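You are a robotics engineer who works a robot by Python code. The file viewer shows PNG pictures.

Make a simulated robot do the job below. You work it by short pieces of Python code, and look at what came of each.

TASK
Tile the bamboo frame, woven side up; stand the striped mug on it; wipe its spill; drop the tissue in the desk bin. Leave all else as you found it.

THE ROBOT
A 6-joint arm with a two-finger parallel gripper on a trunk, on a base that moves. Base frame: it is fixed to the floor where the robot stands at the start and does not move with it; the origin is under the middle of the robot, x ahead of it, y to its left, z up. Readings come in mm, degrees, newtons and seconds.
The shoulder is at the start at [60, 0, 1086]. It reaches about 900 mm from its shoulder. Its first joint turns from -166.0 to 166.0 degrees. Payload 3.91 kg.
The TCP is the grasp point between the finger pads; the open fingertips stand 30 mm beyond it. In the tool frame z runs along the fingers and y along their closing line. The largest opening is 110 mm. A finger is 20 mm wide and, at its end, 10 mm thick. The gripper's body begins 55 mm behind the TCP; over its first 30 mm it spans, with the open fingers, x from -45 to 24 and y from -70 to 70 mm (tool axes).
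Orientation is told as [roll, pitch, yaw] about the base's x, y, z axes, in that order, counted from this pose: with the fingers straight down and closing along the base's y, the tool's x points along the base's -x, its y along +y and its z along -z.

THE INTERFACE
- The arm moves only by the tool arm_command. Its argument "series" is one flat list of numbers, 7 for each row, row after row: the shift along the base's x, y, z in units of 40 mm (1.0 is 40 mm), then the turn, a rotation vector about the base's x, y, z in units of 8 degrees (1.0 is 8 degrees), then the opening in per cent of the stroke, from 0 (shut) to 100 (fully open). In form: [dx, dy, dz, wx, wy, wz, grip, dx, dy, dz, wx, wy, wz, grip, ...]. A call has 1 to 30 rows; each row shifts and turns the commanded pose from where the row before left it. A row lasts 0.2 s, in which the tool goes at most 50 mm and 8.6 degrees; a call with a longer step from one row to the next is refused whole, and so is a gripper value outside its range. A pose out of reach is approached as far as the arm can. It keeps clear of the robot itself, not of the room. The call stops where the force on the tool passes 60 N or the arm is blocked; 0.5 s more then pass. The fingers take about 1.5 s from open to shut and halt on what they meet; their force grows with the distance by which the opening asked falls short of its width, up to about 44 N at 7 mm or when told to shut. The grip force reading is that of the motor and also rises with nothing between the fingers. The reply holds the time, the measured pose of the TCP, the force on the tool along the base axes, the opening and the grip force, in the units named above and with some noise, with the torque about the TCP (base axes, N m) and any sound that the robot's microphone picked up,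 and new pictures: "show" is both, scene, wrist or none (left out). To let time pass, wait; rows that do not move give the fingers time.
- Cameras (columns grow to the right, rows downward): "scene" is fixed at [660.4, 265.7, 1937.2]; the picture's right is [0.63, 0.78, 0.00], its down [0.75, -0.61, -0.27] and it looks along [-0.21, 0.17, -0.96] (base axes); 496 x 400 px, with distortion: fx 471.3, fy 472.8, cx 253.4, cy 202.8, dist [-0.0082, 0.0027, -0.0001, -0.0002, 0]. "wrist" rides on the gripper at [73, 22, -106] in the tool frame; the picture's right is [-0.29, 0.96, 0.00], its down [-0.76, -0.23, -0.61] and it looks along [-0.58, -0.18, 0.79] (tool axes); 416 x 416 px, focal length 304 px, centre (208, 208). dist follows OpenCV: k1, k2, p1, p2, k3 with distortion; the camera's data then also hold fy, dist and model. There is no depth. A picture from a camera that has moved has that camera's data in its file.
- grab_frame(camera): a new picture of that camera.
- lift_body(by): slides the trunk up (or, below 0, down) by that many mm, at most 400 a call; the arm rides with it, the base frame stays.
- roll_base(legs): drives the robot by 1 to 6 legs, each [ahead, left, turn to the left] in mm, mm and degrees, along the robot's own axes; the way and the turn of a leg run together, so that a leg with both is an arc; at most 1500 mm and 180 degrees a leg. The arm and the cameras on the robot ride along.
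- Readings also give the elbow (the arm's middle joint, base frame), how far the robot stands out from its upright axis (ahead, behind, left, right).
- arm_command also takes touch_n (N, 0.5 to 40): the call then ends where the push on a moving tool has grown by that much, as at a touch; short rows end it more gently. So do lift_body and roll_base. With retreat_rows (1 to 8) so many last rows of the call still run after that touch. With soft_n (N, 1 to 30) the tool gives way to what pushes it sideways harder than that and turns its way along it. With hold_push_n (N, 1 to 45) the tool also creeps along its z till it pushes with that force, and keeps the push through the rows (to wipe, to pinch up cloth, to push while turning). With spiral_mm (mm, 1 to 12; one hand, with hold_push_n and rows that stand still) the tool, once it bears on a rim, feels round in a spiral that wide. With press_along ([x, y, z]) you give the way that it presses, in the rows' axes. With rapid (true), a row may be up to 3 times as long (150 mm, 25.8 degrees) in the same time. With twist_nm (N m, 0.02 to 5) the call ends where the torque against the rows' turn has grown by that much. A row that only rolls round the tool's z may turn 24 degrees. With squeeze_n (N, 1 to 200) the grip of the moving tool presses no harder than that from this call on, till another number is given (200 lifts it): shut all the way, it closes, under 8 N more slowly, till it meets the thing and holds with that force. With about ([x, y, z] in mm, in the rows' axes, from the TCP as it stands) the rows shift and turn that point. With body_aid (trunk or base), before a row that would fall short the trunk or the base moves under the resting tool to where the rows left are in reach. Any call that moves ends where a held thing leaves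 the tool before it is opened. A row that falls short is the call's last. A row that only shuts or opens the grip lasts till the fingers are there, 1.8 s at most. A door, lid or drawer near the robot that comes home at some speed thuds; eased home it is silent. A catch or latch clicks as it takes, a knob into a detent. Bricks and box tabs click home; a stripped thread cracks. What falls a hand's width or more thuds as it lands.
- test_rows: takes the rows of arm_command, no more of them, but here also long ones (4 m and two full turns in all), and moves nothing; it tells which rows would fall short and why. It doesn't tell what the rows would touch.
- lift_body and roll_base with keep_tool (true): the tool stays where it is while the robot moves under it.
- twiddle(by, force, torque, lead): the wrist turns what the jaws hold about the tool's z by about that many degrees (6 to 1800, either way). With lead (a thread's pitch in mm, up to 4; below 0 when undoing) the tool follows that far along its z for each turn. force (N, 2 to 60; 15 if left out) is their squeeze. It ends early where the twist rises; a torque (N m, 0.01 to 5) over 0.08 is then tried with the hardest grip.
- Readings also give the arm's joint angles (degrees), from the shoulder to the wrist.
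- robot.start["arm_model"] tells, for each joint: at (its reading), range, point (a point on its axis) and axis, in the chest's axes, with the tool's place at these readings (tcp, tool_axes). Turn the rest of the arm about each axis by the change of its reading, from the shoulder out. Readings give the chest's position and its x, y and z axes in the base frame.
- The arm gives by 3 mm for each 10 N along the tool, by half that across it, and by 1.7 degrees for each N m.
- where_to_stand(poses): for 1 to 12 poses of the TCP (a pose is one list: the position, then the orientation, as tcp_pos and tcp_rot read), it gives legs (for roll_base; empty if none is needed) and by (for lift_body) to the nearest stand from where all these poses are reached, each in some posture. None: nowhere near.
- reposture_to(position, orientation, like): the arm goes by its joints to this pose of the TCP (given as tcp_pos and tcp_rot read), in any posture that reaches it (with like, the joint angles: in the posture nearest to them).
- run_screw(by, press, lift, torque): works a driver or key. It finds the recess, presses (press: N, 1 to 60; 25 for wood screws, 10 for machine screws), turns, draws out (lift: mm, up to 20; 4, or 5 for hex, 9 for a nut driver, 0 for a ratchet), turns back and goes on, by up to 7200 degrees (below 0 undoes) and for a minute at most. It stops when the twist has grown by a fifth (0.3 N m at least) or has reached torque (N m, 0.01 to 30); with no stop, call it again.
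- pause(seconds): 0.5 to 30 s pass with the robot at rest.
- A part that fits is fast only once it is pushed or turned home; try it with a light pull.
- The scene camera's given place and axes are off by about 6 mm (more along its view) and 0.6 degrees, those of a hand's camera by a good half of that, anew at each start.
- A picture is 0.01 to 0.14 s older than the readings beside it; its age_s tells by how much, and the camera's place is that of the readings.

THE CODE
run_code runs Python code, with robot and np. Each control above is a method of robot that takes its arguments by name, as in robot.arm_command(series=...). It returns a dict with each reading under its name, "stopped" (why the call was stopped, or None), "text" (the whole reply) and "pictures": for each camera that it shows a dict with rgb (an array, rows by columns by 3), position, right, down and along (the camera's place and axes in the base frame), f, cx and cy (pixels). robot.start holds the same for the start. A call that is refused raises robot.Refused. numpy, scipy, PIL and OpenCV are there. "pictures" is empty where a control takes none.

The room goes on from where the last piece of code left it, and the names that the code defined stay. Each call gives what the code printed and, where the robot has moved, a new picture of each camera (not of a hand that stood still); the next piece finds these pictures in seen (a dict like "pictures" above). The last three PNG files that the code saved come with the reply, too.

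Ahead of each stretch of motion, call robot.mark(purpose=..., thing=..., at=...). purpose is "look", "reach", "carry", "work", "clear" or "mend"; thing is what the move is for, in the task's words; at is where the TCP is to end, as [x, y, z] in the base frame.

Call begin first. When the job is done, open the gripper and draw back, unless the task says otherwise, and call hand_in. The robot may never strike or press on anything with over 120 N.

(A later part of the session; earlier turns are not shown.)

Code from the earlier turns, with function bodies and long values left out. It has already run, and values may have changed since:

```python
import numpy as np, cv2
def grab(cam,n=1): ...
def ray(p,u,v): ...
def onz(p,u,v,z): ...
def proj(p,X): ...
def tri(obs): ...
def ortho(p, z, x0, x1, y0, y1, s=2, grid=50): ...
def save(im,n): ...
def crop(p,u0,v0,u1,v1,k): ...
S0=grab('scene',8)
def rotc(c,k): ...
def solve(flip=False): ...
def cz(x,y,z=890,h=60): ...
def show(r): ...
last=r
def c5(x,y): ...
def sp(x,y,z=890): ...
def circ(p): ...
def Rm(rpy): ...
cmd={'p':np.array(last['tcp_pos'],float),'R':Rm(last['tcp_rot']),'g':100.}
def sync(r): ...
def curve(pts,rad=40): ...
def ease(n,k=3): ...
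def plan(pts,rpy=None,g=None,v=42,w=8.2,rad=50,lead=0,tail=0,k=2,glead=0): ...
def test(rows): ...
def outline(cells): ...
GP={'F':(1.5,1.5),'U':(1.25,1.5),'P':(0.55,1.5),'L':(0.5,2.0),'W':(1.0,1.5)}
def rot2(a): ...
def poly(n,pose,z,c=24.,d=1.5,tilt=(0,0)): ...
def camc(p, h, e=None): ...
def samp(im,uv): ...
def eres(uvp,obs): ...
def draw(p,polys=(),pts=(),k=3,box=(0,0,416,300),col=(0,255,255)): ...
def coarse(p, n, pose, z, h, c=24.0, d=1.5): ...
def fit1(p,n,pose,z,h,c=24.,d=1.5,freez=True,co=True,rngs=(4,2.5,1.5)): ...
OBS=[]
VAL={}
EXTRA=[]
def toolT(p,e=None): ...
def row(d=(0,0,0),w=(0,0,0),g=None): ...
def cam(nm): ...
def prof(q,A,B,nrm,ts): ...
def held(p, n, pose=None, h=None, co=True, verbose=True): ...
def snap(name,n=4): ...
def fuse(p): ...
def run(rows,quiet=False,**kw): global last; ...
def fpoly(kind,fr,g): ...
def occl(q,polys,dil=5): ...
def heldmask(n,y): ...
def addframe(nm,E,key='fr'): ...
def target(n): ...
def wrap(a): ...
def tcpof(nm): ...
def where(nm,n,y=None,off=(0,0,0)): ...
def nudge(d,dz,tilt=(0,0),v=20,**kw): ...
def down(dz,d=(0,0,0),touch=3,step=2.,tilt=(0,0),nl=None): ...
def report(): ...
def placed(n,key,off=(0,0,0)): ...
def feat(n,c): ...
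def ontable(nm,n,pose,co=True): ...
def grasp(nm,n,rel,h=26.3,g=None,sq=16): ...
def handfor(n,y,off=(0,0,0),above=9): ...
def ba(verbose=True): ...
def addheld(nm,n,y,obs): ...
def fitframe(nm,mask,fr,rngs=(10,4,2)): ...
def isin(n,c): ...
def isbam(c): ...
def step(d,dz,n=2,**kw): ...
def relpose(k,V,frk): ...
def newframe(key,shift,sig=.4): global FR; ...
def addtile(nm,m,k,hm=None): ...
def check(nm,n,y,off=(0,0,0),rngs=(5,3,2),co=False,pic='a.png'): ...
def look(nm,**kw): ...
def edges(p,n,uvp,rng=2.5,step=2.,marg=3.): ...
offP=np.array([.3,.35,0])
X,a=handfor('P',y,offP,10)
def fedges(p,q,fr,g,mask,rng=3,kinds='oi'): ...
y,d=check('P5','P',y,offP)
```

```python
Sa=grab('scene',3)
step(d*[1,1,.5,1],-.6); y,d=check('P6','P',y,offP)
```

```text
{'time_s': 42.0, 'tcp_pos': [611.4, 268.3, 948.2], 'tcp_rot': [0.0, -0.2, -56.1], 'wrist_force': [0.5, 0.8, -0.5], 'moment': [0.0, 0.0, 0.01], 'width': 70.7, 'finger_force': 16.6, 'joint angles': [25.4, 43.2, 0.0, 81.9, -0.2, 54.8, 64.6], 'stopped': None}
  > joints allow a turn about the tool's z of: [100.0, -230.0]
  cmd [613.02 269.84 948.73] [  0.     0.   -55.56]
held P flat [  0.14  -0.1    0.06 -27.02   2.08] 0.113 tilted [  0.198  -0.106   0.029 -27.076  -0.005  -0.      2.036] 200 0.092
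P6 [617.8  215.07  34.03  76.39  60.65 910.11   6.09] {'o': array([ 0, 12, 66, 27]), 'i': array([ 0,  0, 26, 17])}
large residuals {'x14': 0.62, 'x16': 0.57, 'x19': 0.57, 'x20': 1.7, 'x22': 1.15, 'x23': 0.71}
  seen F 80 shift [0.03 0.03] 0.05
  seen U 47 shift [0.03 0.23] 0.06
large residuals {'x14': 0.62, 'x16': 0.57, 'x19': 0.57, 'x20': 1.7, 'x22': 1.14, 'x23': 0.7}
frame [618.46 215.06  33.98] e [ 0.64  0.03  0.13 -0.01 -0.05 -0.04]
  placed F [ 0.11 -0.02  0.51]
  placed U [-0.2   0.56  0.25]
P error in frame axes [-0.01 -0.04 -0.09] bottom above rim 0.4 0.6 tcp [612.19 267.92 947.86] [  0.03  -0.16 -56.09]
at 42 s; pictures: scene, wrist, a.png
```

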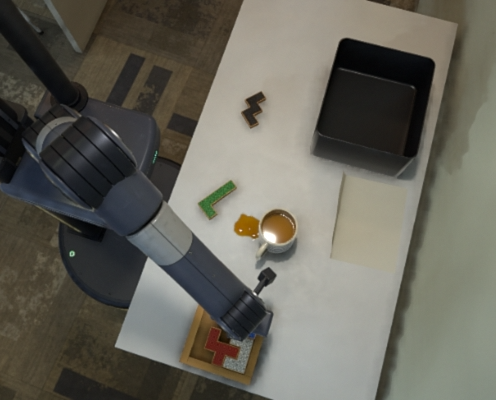

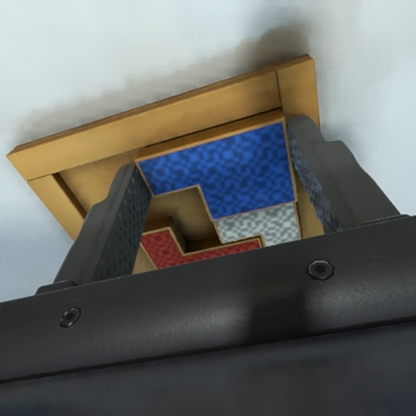

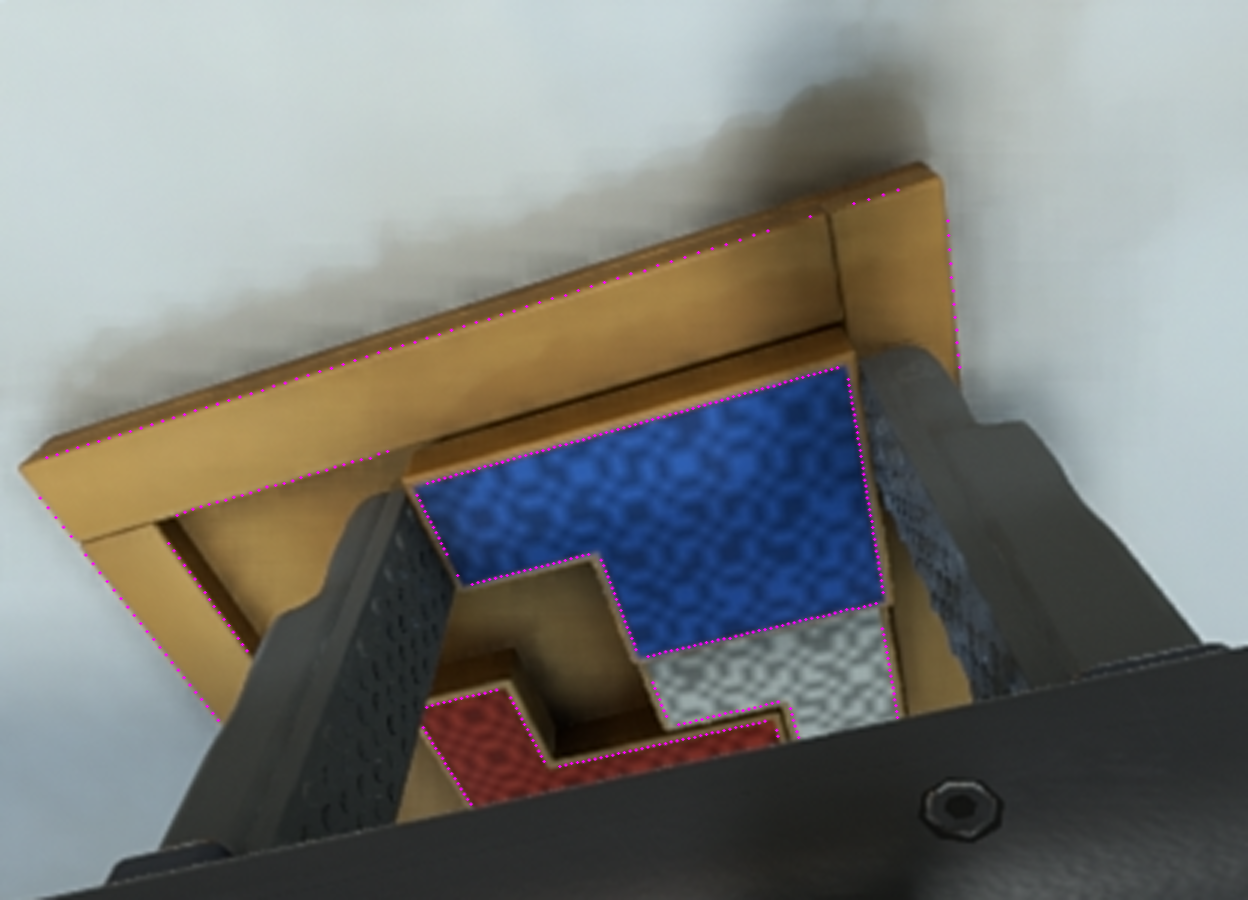

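```python
down(4.5,touch=3,step=1.5); y,d=check('P7','P',y,offP)
```

```text
{'time_s': 42.9, 'tcp_pos': [610.9, 269.3, 942.3], 'tcp_rot': [0.0, -0.2, -56.1], 'wrist_force': [0.3, -1.1, -0.2], 'moment': [0.0, 0.0, 0.01], 'width': 70.7, 'finger_force': 17.3, 'joint angles': [25.3, 43.7, 0.0, 82.0, -0.2, 54.2, 64.7], 'stopped': None}
  > joints allow a turn about the tool's z of: [100.0, -230.0]
  cmd [613.02 269.84 944.23] [  0.     0.   -55.56]
held P flat [  0.11  -0.1    0.07 -26.98   2.09] 0.114 tilted [  0.175  -0.09    0.006 -27.044  -0.005  -0.001   2.037] 202 0.087
P7 [617.62 215.94  34.03  76.27  60.58 909.51   6.09] {'o': array([ 0, 12, 68, 28]), 'i': array([ 0,  0, 27, 18])}
large residuals {'x14': 0.62, 'x16': 0.57, 'x19': 0.57, 'x20': 1.7, 'x22': 1.15, 'x23': 0.69}
  seen F 76 shift [0.07 0.04] 0.08
  seen U 46 shift [ 0.03 -0.4 ] -0.32
large residuals {'P7UfrC': 0.6, 'x14': 0.62, 'x16': 0.57, 'x19': 0.57, 'x20': 1.71, 'x22': 1.22, 'x23': 0.74}
frame [618.31 215.18  33.99] e [ 0.63 -0.57  0.79  0.    0.   -0.04]
  placed F [0.13 0.01 0.52]
  placed U [-0.17  0.48  0.2 ]
P error in frame axes [ 0.41 -0.17 -0.15] bottom above rim -3.7 -3.4 tcp [612.47 268.14 943.74] [ -0.    -0.14 -56.12]
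at 43 s; pictures: scene, wrist, a.png
```

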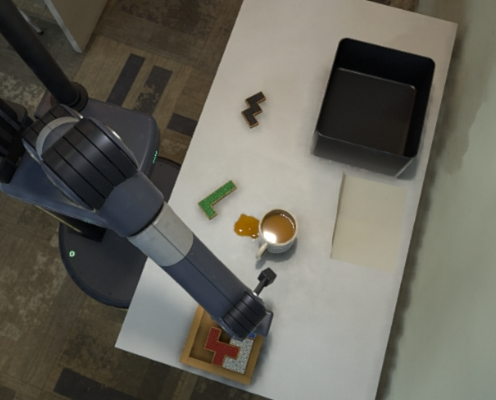

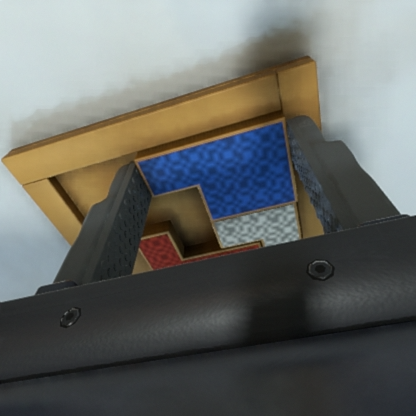

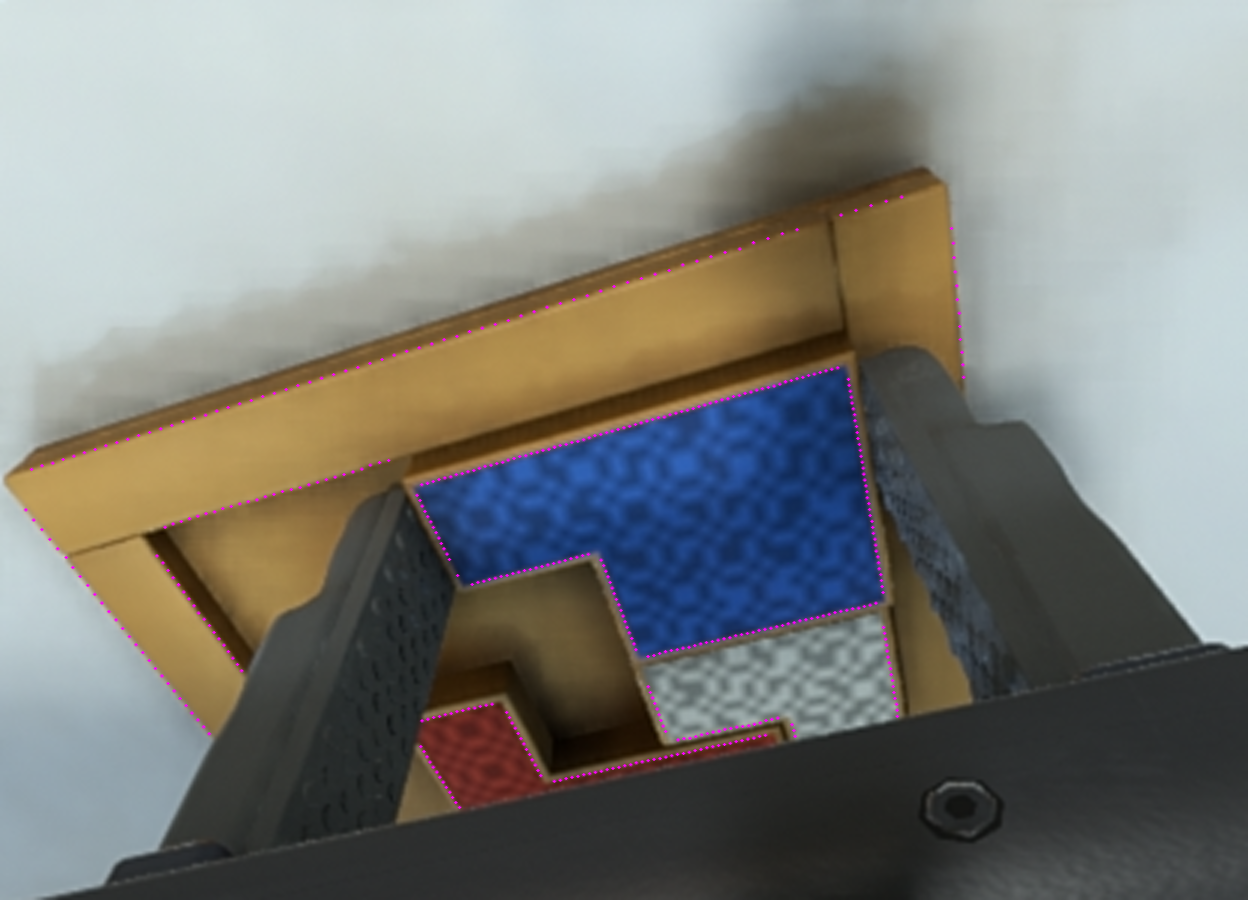

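```python
robot.mark(purpose='clear',thing='blue tile',at=[612,268,990])
run([row(g=74)]); newframe('frD',(0,0,0),.3); placed('P','Pa',(.7,.2,0)); snap('P8')
robot.mark(purpose='reach',thing='green tile',at=[361,390,937])
rows=plan([cmd['p']+[0,0,55],[470,275,1015],[363,385,990],[361.5,390.5,962]],[0,0,-1.8],g=100,lead=1,glead=2,rad=50); test(rows)
run(rows); p=snap('L1'); look('P8',pic='b.png'); ontable('L1','L',[361.5,390.5,-1.8])
```

```text
{'time_s': 43.5, 'tcp_pos': [610.9, 268.8, 942.7], 'tcp_rot': [0.0, -0.2, -56.1], 'wrist_force': [0.9, 0.6, -1.1], 'moment': [0.02, 0.03, -0.01], 'width': 81.3, 'finger_force': 0.1, 'joint angles': [25.3, 43.7, 0.0, 82.0, -0.2, 54.3, 64.7], 'stopped': None}
  > mean force: [0.19, -0.21, -0.13]
  > joints allow a turn about the tool's z of: [100.0, -230.0]
  cmd [613.02 269.84 944.23] [  0.     0.   -55.56]
every row is in reach
{'time_s': 47.2, 'tcp_pos': [360.4, 390.6, 961.0], 'tcp_rot': [-0.2, -0.1, -2.1], 'wrist_force': [0.2, 0.0, -1.1], 'moment': [0.01, 0.02, 0.01], 'width': 110.3, 'finger_force': 0.0, 'joint angles': [-6.4, 20.2, 0.0, 118.3, -0.4, 41.4, 42.6], 'stopped': None}
  > joints allow a turn about the tool's z of: [130.0, -210.0]
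  cmd [361.5 390.5 962. ] [ 0.   0.  -1.8]
P8 [617.67 215.73  34.    76.37  60.66 909.99   6.09] {'o': array([ 0,  8, 68, 24]), 'i': array([ 0,  0, 27, 14])}
large residuals {'P7UfrC': 0.6, 'x14': 0.62, 'x16': 0.57, 'x19': 0.57, 'x20': 1.71, 'x22': 1.22, 'x23': 0.74}
  seen F 80 shift [0.02 0.03] 0.05
  seen U 88 shift [-0.01 -0.34] -0.27
  seen P 201 shift [-0.49  0.86] -0.01
large residuals {'P7UfrC': 0.59, 'x14': 0.62, 'x16': 0.57, 'x19': 0.57, 'x20': 1.71, 'x22': 1.26, 'x23': 0.7, 'x35': 0.75}
frame [617.76 215.61  33.99] e [ 0.05 -0.02  0.22 -0.01 -0.02  0.  ]
  placed F [0.17 0.02 0.56]
  placed U [-0.13  0.13  0.04]
  placed P [ 0.44  0.31 -0.02]
[361.38 389.79  -1.69 910.04   2.04] 223 0.106
H [-1.573  0.48   8.461 -0.098 -0.261 -0.053 -0.001] +- [0.12 0.24 0.34 0.03 0.05 0.05 0.  ]
ztop [909.86] +- [0.34]
dL [2.05] +- [0.06]
L0 [361.46 389.77  -1.69] +- [0.74 0.71 0.1 ]
eL1 [-0.    0.   -0.    0.    0.01 -0.  ] +- [0.7  0.7  0.24 0.06 0.06 0.06]
large residuals {'P7UfrC': 0.59, 'x14': 0.62, 'x16': 0.57, 'x19': 0.57, 'x20': 1.71, 'x22': 1.26, 'x23': 0.7, 'x35': 0.75}
tcp [360.21 389.61 960.81] [-0.14 -0.19 -2.07]
at 47 s; pictures: scene, wrist, b.png, a.png
```

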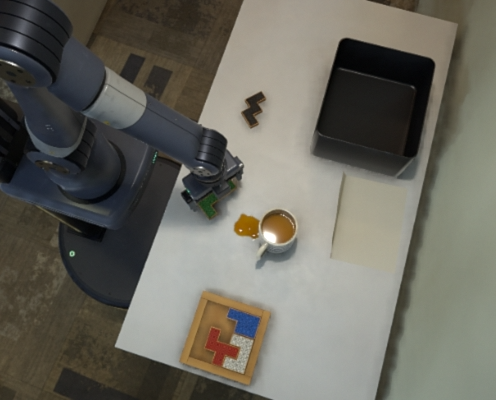

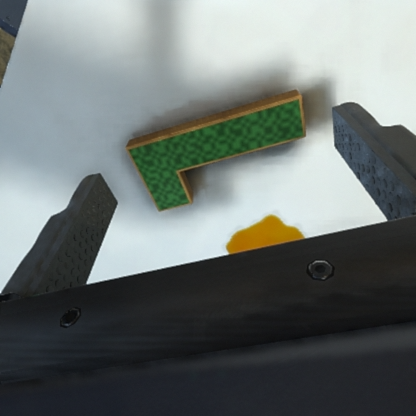

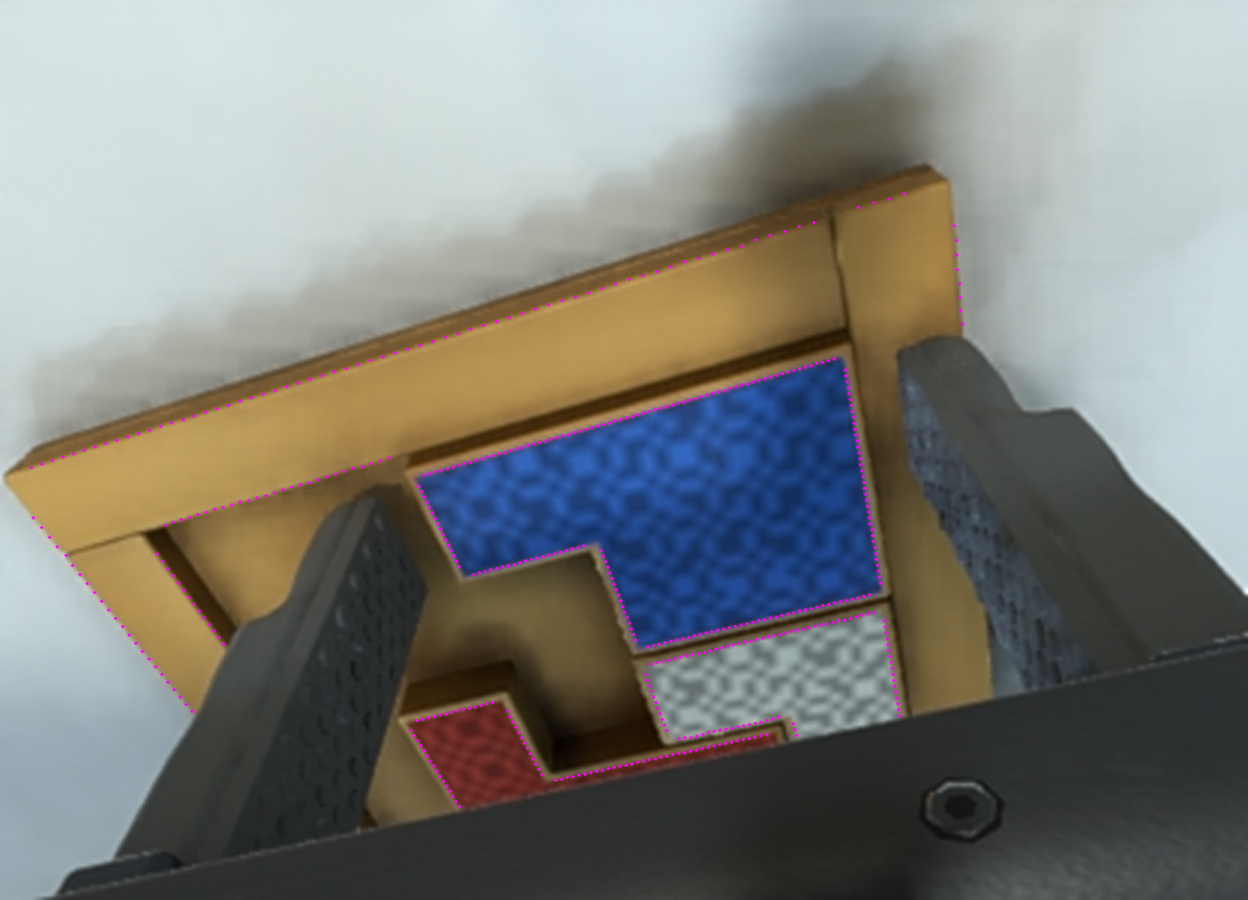

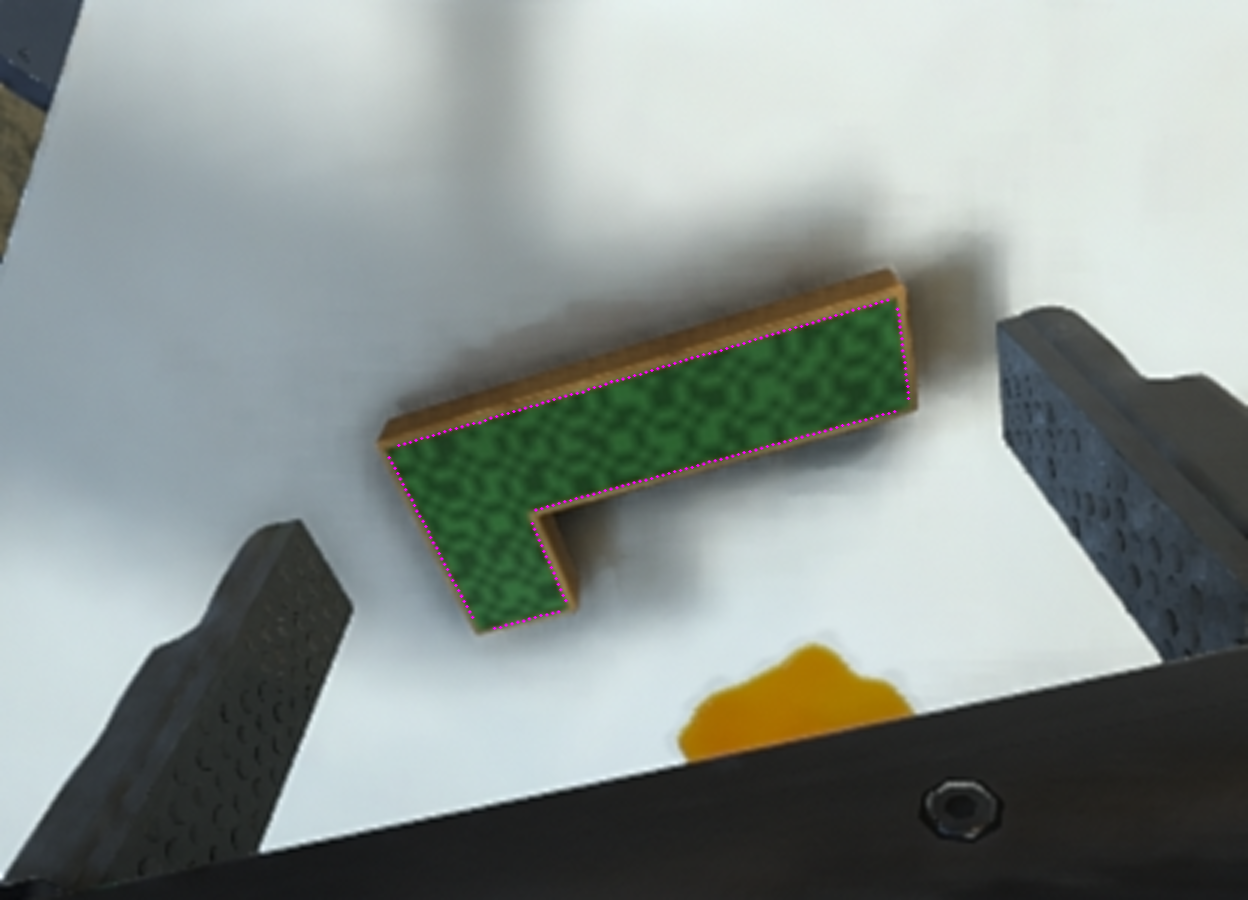

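```python
grasp('L1','L',0,h=26.9,sq=18); p=snap('L2'); y,obs=held(p,'L',[0,0,0,-26.5]); save(draw(p,[],obs[:,1:]),'b.png')
assert 93<last['width']<97 and -28<y[3]<-24
offL=np.array([-.1,-.1,.2])
X,a=handfor('L',y,offL,10); print(X,a)
robot.mark(purpose='carry',thing='green tile',at=[float(X[0]),float(X[1]),943])
run(plan([cmd['p']+[0,0,50],[440,260,990],X+[0,0,22],X],[0,0.0,a],rad=40,v=38,lead=1))
y,d=check('L3','L',y,offL)
```

```text
{'time_s': 49.4, 'tcp_pos': [362.4, 389.6, 936.6], 'tcp_rot': [0.2, -0.2, -1.6], 'wrist_force': [-0.5, -0.5, -0.4], 'moment': [-0.01, -0.02, -0.01], 'width': 94.7, 'finger_force': 16.3, 'joint angles': [-5.9, 24.3, 0.0, 119.1, 0.0, 36.4, 41.2], 'stopped': None}
  > joints allow a turn about the tool's z of: [130.0, -210.0]
  cmd [362.74 390.65 937.95] [ 0.08  0.11 -1.42]
held L flat [ -0.49   0.03   0.17 -27.09   2.04] 0.107 tilted [ -0.456   0.044   0.111 -27.144  -0.005  -0.002   2.017] 240 0.099
[585.04468905 178.90647261 957.42978125] 34.07830311908509
{'time_s': 52.5, 'tcp_pos': [584.4, 177.9, 957.5], 'tcp_rot': [0.0, -0.2, 33.8], 'wrist_force': [0.9, 0.8, 0.2], 'moment': [0.0, 0.01, 0.03], 'width': 94.6, 'finger_force': 15.4, 'joint angles': [36.3, 38.5, 0.0, 88.8, 0.2, 52.6, -36.5], 'stopped': None}
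  > joints allow a turn about the tool's z of: [210.0, -130.0]
  cmd [585.04 178.91 957.43] [ 0.    0.   34.08]
held L flat [ -0.4    0.03   0.16 -27.08   2.03] 0.15 tilted [ -0.385   0.025   0.122 -27.082  -0.008  -0.002   1.997] 245 0.134
L3 [618.05 216.72  33.92  76.6   60.78 910.88   6.09] {'o': array([34,  0, 24, 67]), 'i': array([ 0,  0, 13, 60])}
large residuals {'P7UfrC': 0.59, 'x14': 0.63, 'x16': 0.57, 'x19': 0.57, 'x20': 1.71, 'x22': 1.24, 'x23': 0.7, 'x35': 0.75}
  seen F 87 shift [-0.37 -0.35] -0.2
  seen U 54 shift [-0.38 -0.11] -0.12
  seen P 48 shift [-0.42 -0.19] -0.04
large residuals {'P7UfrC': 0.61, 'x14': 0.63, 'x16': 0.58, 'x19': 0.56, 'x20': 1.7, 'x22': 1.01, 'x23': 0.94, 'x34': 0.58, 'x35': 1.08}
frame [617.69 216.15  33.95] e [-0.01 -0.36 -1.08  0.05 -0.07  0.03]
  placed F [ 0.07 -0.28  0.46]
  placed U [-0.23 -0.02 -0.04]
  placed P [ 0.36  0.17 -0.03]
L error in frame axes [-1.36 -1.03 -0.1 ] bottom above rim 8.9 9.0 tcp [584.32 177.82 956.48] [ 0.02 -0.24 33.89]
at 52 s; pictures: scene, wrist, b.png, a.png
```

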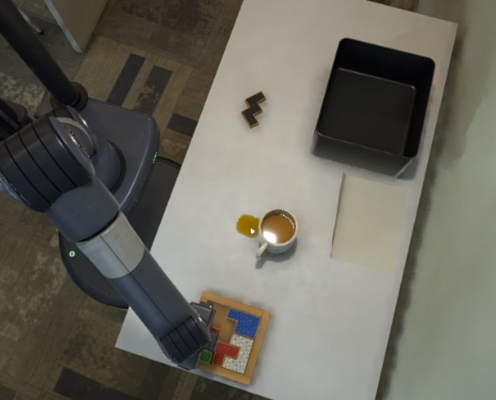

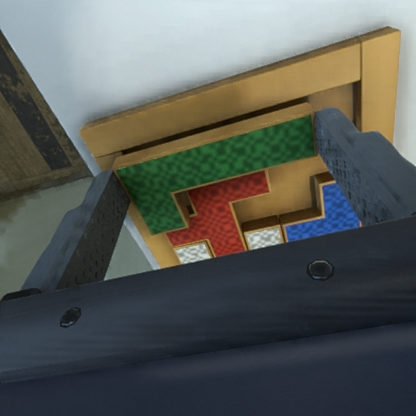

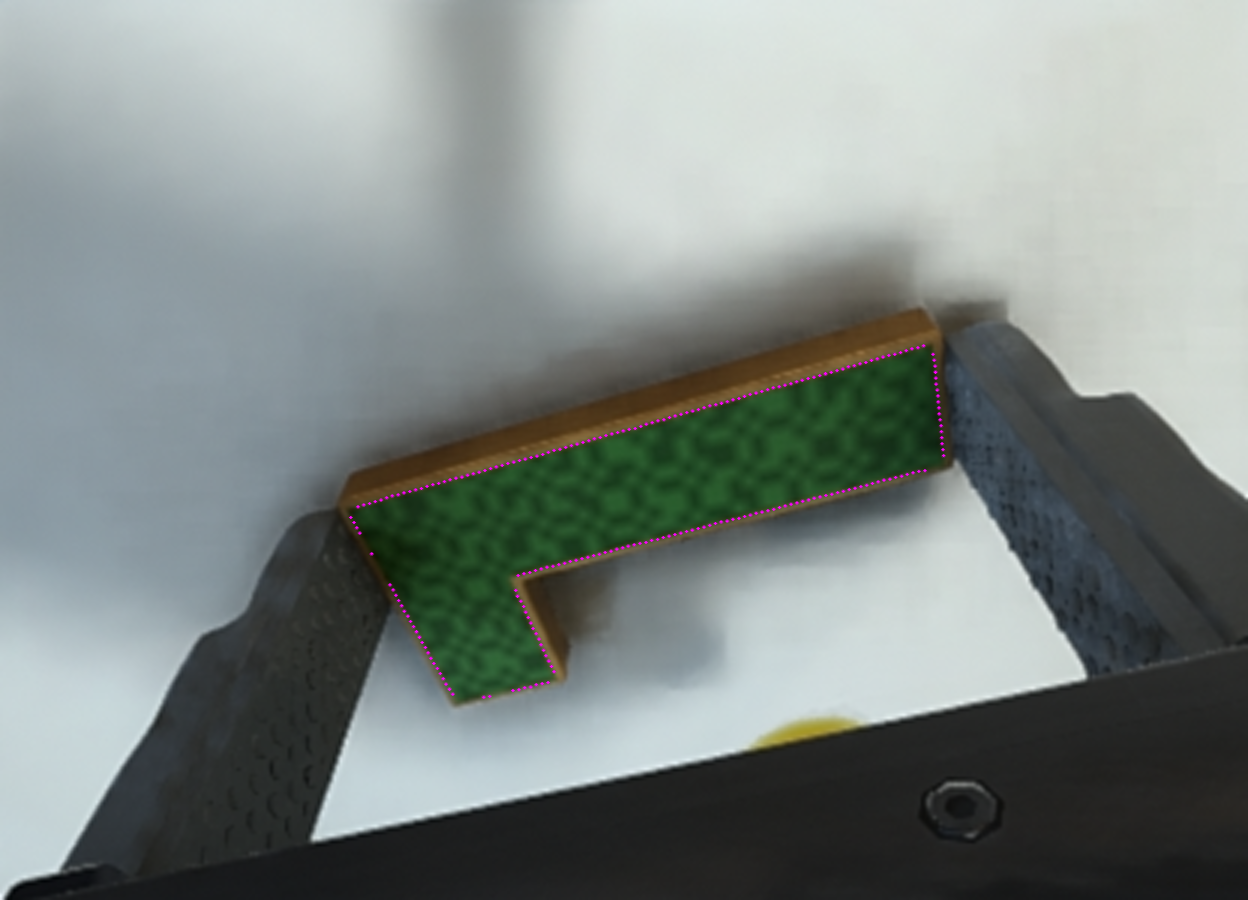

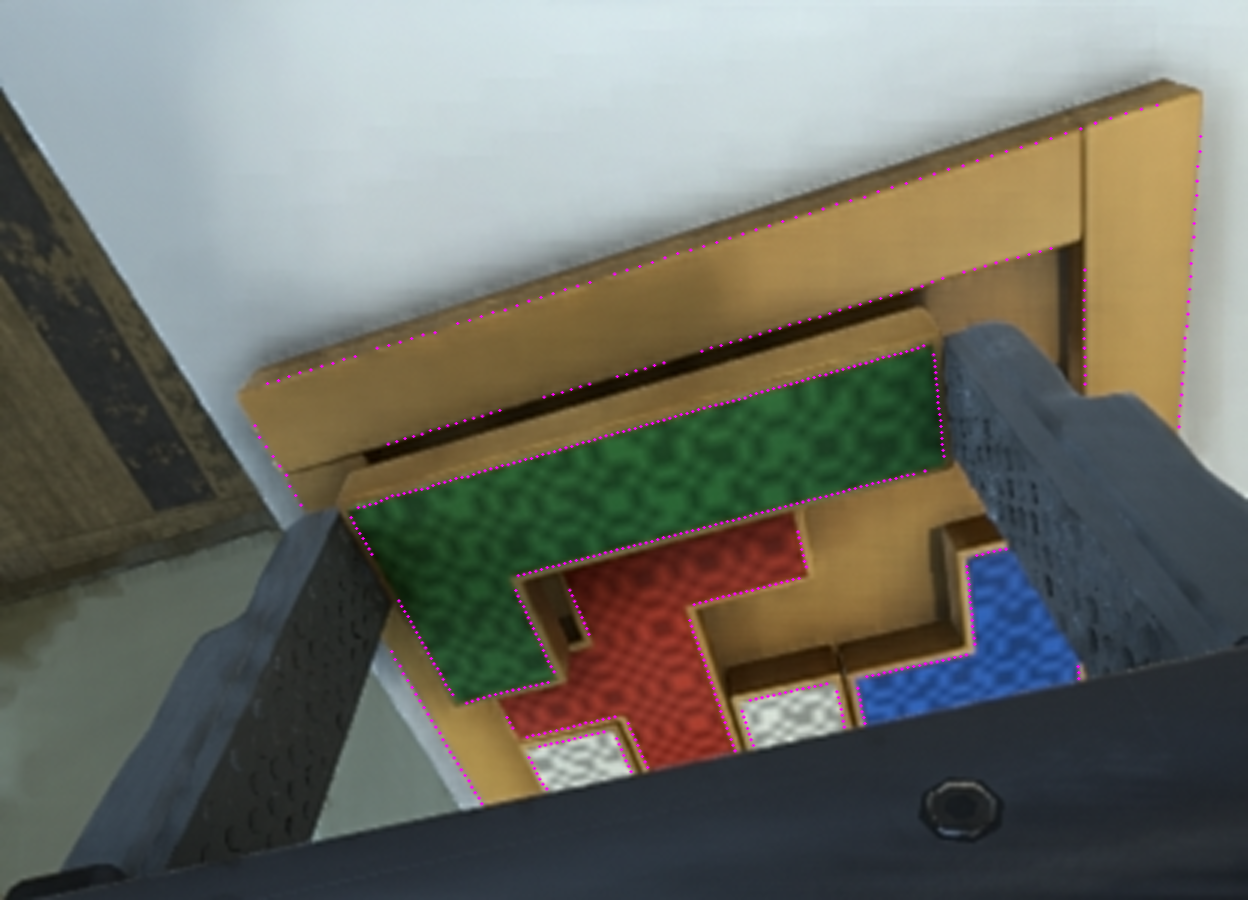

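```python
offL=np.array([-.15,-.33,.12]); d=where('L3','L',off=offL)
step(d*[.9,.8,0,1],-(d[3]-5.6)); y,d=check('L4','L',y,offL)
Sb=grab('scene',4); save(np.hstack([crop(S0,220,195,310,270,7),crop(Sb,220,195,310,270,7)]),'b.png')
```

```text
L error in frame axes [-1.31 -0.8  -0.02] bottom above rim 8.9 9.0 tcp [584.32 177.82 956.48] [ 0.02 -0.24 33.89]
{'time_s': 53.3, 'tcp_pos': [585.0, 179.8, 953.4], 'tcp_rot': [0.0, -0.2, 33.8], 'wrist_force': [-0.2, -0.2, 1.1], 'moment': [0.0, 0.02, 0.01], 'width': 94.6, 'finger_force': 15.7, 'joint angles': [36.2, 38.8, 0.0, 88.8, 0.2, 52.2, -36.4], 'stopped': None}
  > joints allow a turn about the tool's z of: [210.0, -130.0]
  cmd [585.62 180.02 954.08] [ 0.    0.   34.08]
held L flat [ -0.48   0.03   0.14 -27.12   2.03] 0.14 tilted [ -0.468   0.018   0.096 -27.129  -0.008  -0.002   1.991] 243 0.117
L4 [618.39 215.9   33.96  76.41  60.62 910.43   6.08] {'o': array([32,  0, 24, 68]), 'i': array([ 0,  0, 13, 62])}
large residuals {'P7UfrC': 0.61, 'x14': 0.63, 'x16': 0.58, 'x19': 0.56, 'x20': 1.7, 'x22': 1.01, 'x23': 0.92, 'x34': 0.58, 'x35': 1.08}
  seen F 79 shift [-0.01  0.  ] -0.03
  seen U 51 shift [0.06 0.06] 0.01
  seen P 45 shift [-0.11  0.05] 0.06
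large residuals {'P7UfrC': 0.6, 'x14': 0.63, 'x16': 0.58, 'x19': 0.56, 'x20': 1.7, 'x22': 1.02, 'x23': 0.89, 'x34': 0.58, 'x35': 1.04}
frame [617.9  216.08  33.96] e [-0.38  0.14 -0.27  0.03  0.06 -0.01]
  placed F [ 0.08 -0.28  0.45]
  placed U [-0.21 -0.   -0.03]
  placed P [ 0.36  0.2  -0.04]
L error in frame axes [ 0.   -0.01 -0.15] bottom above rim 5.6 5.9 tcp [585.23 179.14 953.4 ] [ 0.1  -0.13 33.8 ]
at 53 s; pictures: scene, wrist, a.png, b.png
```

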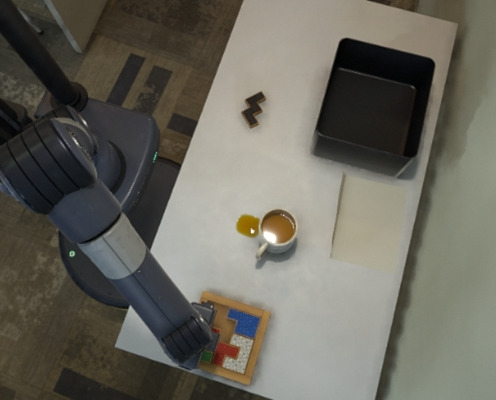

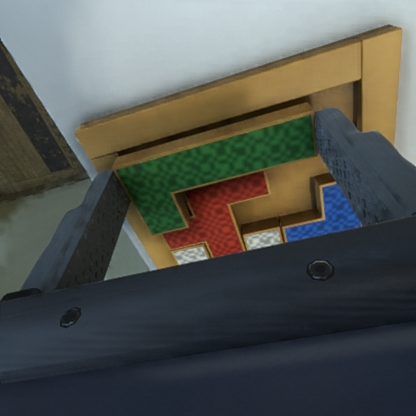

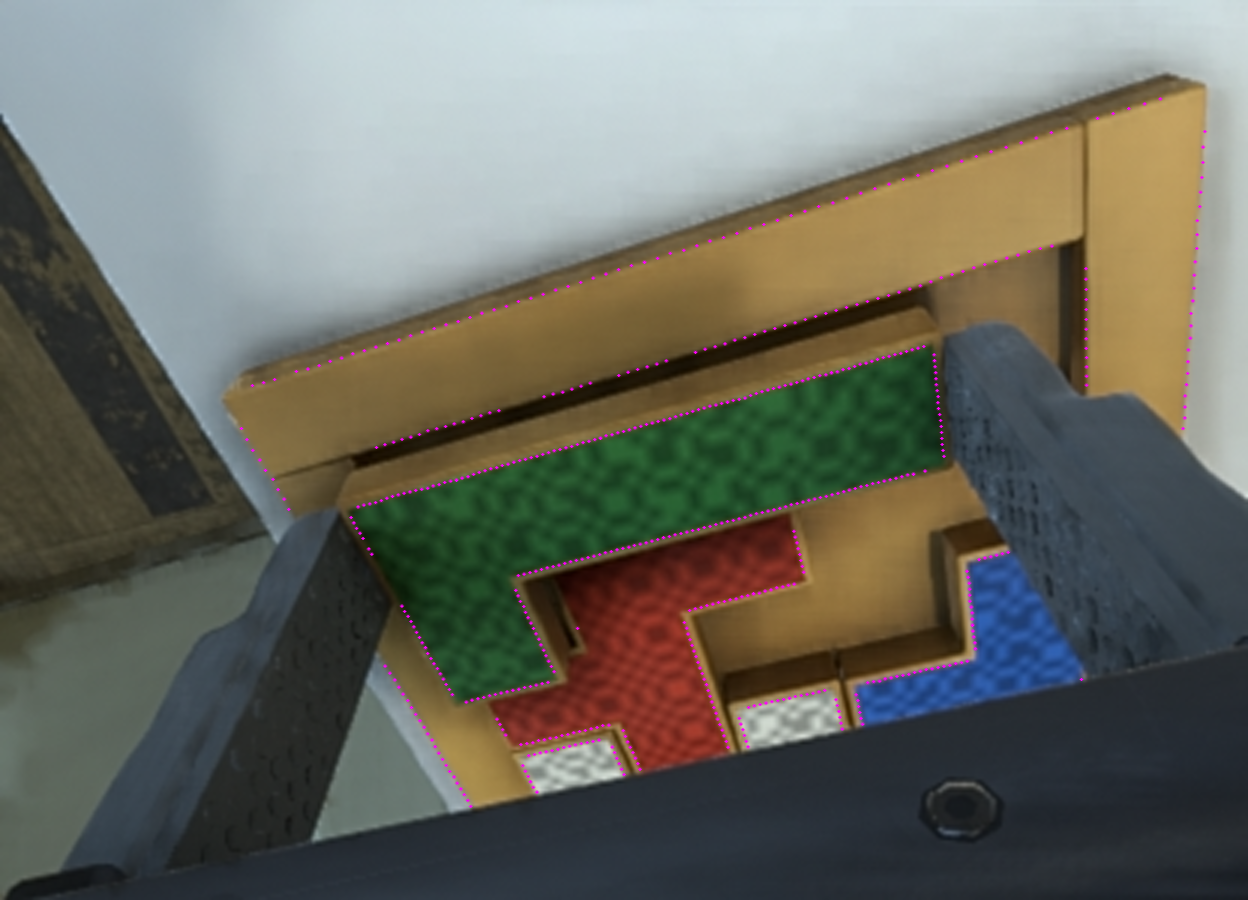

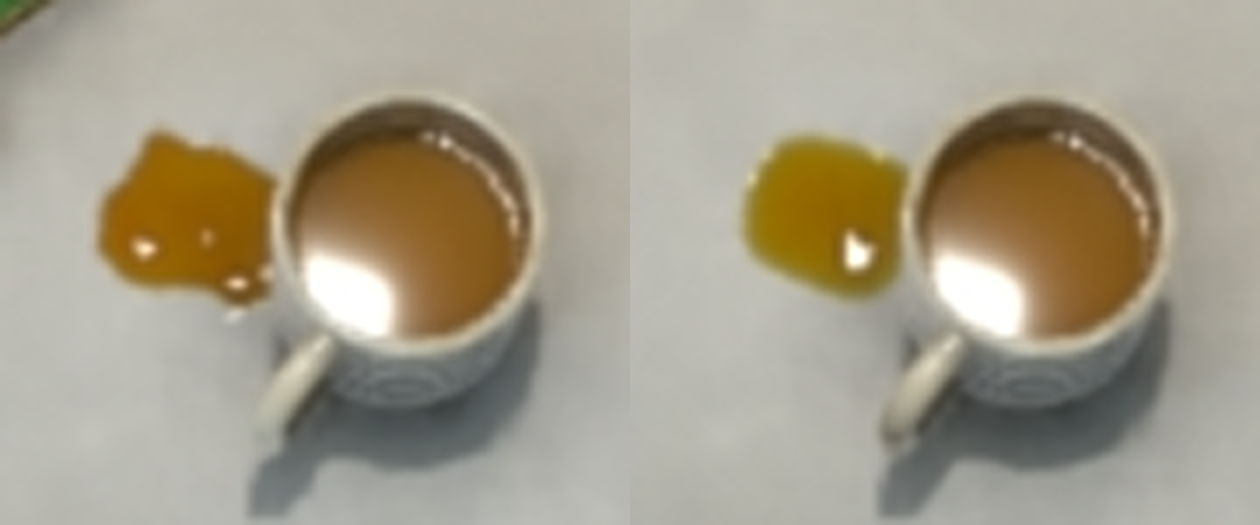

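```python
down(9.6,touch=3,step=1.6); y,d=check('L5','L',y,offL)
```

```text
{'time_s': 55.3, 'tcp_pos': [584.8, 179.0, 943.2], 'tcp_rot': [0.1, -0.2, 33.8], 'wrist_force': [-0.3, 0.0, 0.9], 'moment': [-0.01, -0.01, 0.01], 'width': 94.6, 'finger_force': 15.4, 'joint angles': [36.3, 39.9, 0.0, 89.2, 0.2, 50.8, -36.4], 'stopped': None}
  > joints allow a turn about the tool's z of: [210.0, -130.0]
  cmd [585.62 180.02 944.48] [ 0.    0.   34.08]
held L flat [ -0.46   0.02   0.14 -27.17   2.03] 0.153 tilted [ -0.462  -0.01    0.109 -27.133  -0.011  -0.002   1.974] 243 0.114
L5 [618.4  216.    33.87  76.3   60.73 910.31   6.08] {'o': array([26,  0,  9, 69]), 'i': array([ 0,  0, 10, 12])}
large residuals {'P7UfrC': 0.6, 'x14': 0.63, 'x16': 0.58, 'x19': 0.56, 'x20': 1.7, 'x22': 1.03, 'x23': 0.9, 'x34': 0.58, 'x35': 1.05}
  seen F 79 shift [ 0.02 -0.04] 0.01
  seen U 25 shift [ 0.1 -0. ] -0.01
  seen P 22 shift [-0.1   0.01] 0.05
large residuals {'P7UfrC': 0.6, 'x14': 0.63, 'x16': 0.58, 'x19': 0.56, 'x20': 1.7, 'x22': 1.03, 'x23': 0.89, 'x34': 0.59, 'x35': 1.04}
frame [618.02 216.09  33.94] e [-0.34 -0.03 -0.04  0.01  0.02  0.04]
  placed F [ 0.1  -0.29  0.46]
  placed U [-0.2  -0.   -0.03]
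  placed P [ 0.36  0.2  -0.04]
L error in frame axes [-0.46  0.01 -0.11] bottom above rim -4.4 -3.9 tcp [584.94 178.95 943.47] [ 0.07 -0.13 33.82]
at 55 s; pictures: scene, wrist, a.png
```

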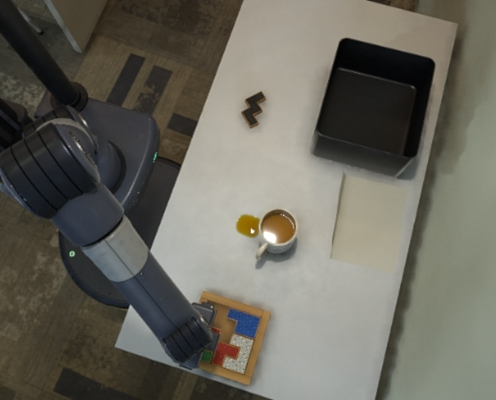

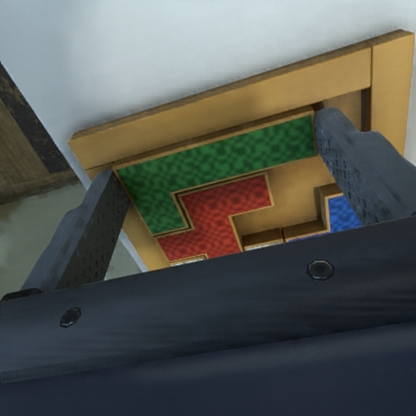

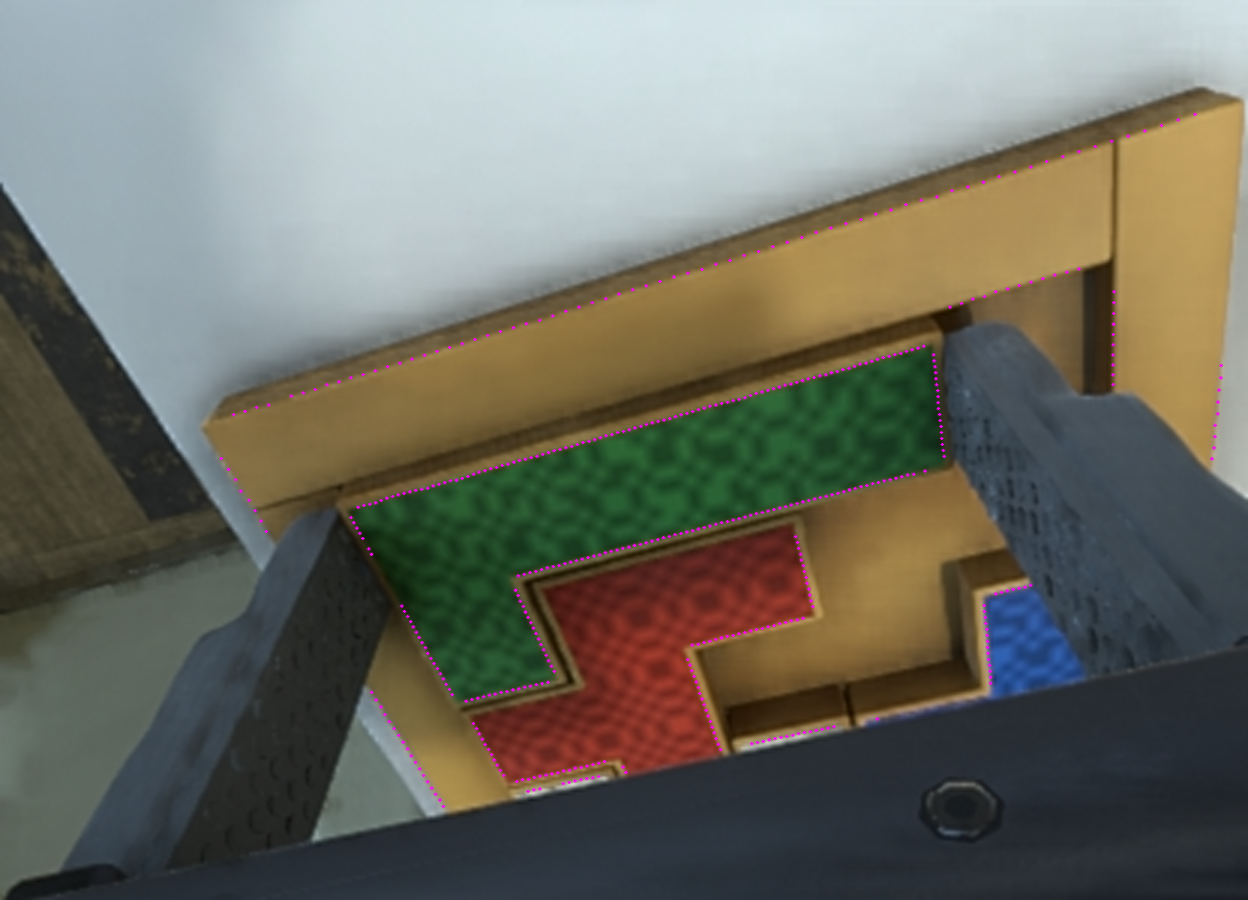

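```python
GP['W']=(1.0,1.62)
robot.mark(purpose='clear',thing='green tile',at=[585,179,990])
run([row(g=94)]); newframe('frE',(0,0,0),.25); placed('L','La',(-.6,-.3,0)); snap('L6')
robot.mark(purpose='reach',thing='black tile',at=[236,602,937])
rows=plan([cmd['p']+[0,0,55],[240,597,995],[236,602,962]],[0,0,82],g=58,lead=1,glead=3,rad=45,v=46); test(rows)
run(rows); p=snap('Wa'); look('L6',pic='b.png'); ontable('Wa','W',[236,602,-8])
```

```text
{'time_s': 56.0, 'tcp_pos': [584.6, 179.2, 943.3], 'tcp_rot': [0.1, -0.2, 33.8], 'wrist_force': [-0.4, -0.6, -0.1], 'moment': [0.01, -0.05, 0.01], 'width': 103.3, 'finger_force': 0.0, 'joint angles': [36.2, 39.9, 0.0, 89.2, 0.2, 50.8, -36.4], 'stopped': None}
  > mean force: [0.02, 0.01, 0.17]
  > joints allow a turn about the tool's z of: [210.0, -130.0]
  cmd [585.62 180.02 944.48] [ 0.    0.   34.08]
every row is in reach
{'time_s': 60.1, 'tcp_pos': [234.4, 600.7, 960.4], 'tcp_rot': [0.0, 0.0, 81.6], 'wrist_force': [-0.8, -0.9, -0.9], 'moment': [0.02, 0.02, 0.02], 'width': 63.7, 'finger_force': 0.1, 'joint angles': [-41.8, 33.7, 0.0, 96.3, 0.0, 50.1, -6.0], 'stopped': None}
  > joints allow a turn about the tool's z of: [180.0, -160.0]
  cmd [236. 602. 962.] [ 0.  0. 82.]
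L6 [618.82 216.21  33.83  76.38  60.79 910.63   6.08] {'o': array([26,  0,  5, 70]), 'i': array([ 0,  0,  7, 11])}
large residuals {'P7UfrC': 0.6, 'x14': 0.63, 'x16': 0.58, 'x19': 0.56, 'x20': 1.7, 'x22': 1.04, 'x23': 0.89, 'x34': 0.59, 'x35': 1.05}
  seen F 154 shift [ 0.02 -0.  ] 0.05
  seen P 37 shift [-0.18 -0.08] -0.0
  seen L 254 shift [ 0.56 -0.06] -0.02
large residuals {'P7UfrC': 0.6, 'x14': 0.63, 'x16': 0.58, 'x19': 0.56, 'x20': 1.7, 'x22': 1.03, 'x23': 0.88, 'x34': 0.6, 'x35': 1.05}
frame [618.71 216.23  33.83] e [-0.03 -0.01 -0.44  0.03 -0.    0.  ]
  placed F [ 0.15 -0.3   0.51]
  placed U [-0.2  -0.   -0.03]
  placed P [ 0.22  0.17 -0.  ]
  placed L [-0.67 -0.19  0.09]
[233.45 599.43  -8.96 909.6    2.06] 116 0.064
H [-1.691  0.351  8.446 -0.116 -0.227 -0.046 -0.001] +- [0.11 0.23 0.32 0.03 0.04 0.05 0.  ]
ztop [909.83] +- [0.34]
dW [2.07] +- [0.08]
W0 [233.4  599.43  -8.92] +- [0.73 0.74 0.14]
eWa [ 0.    0.    0.19  0.01  0.   -0.  ] +- [0.7  0.7  0.36 0.06 0.06 0.06]
large residuals {'P7UfrC': 0.6, 'x14': 0.63, 'x16': 0.58, 'x19': 0.56, 'x20': 1.7, 'x22': 1.02, 'x23': 0.88, 'x34': 0.6, 'x35': 1.05}
tcp [234.76 600.51 960.68] [ 0.02  0.11 81.64]
at 60 s; pictures: scene, wrist, b.png, a.png
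```

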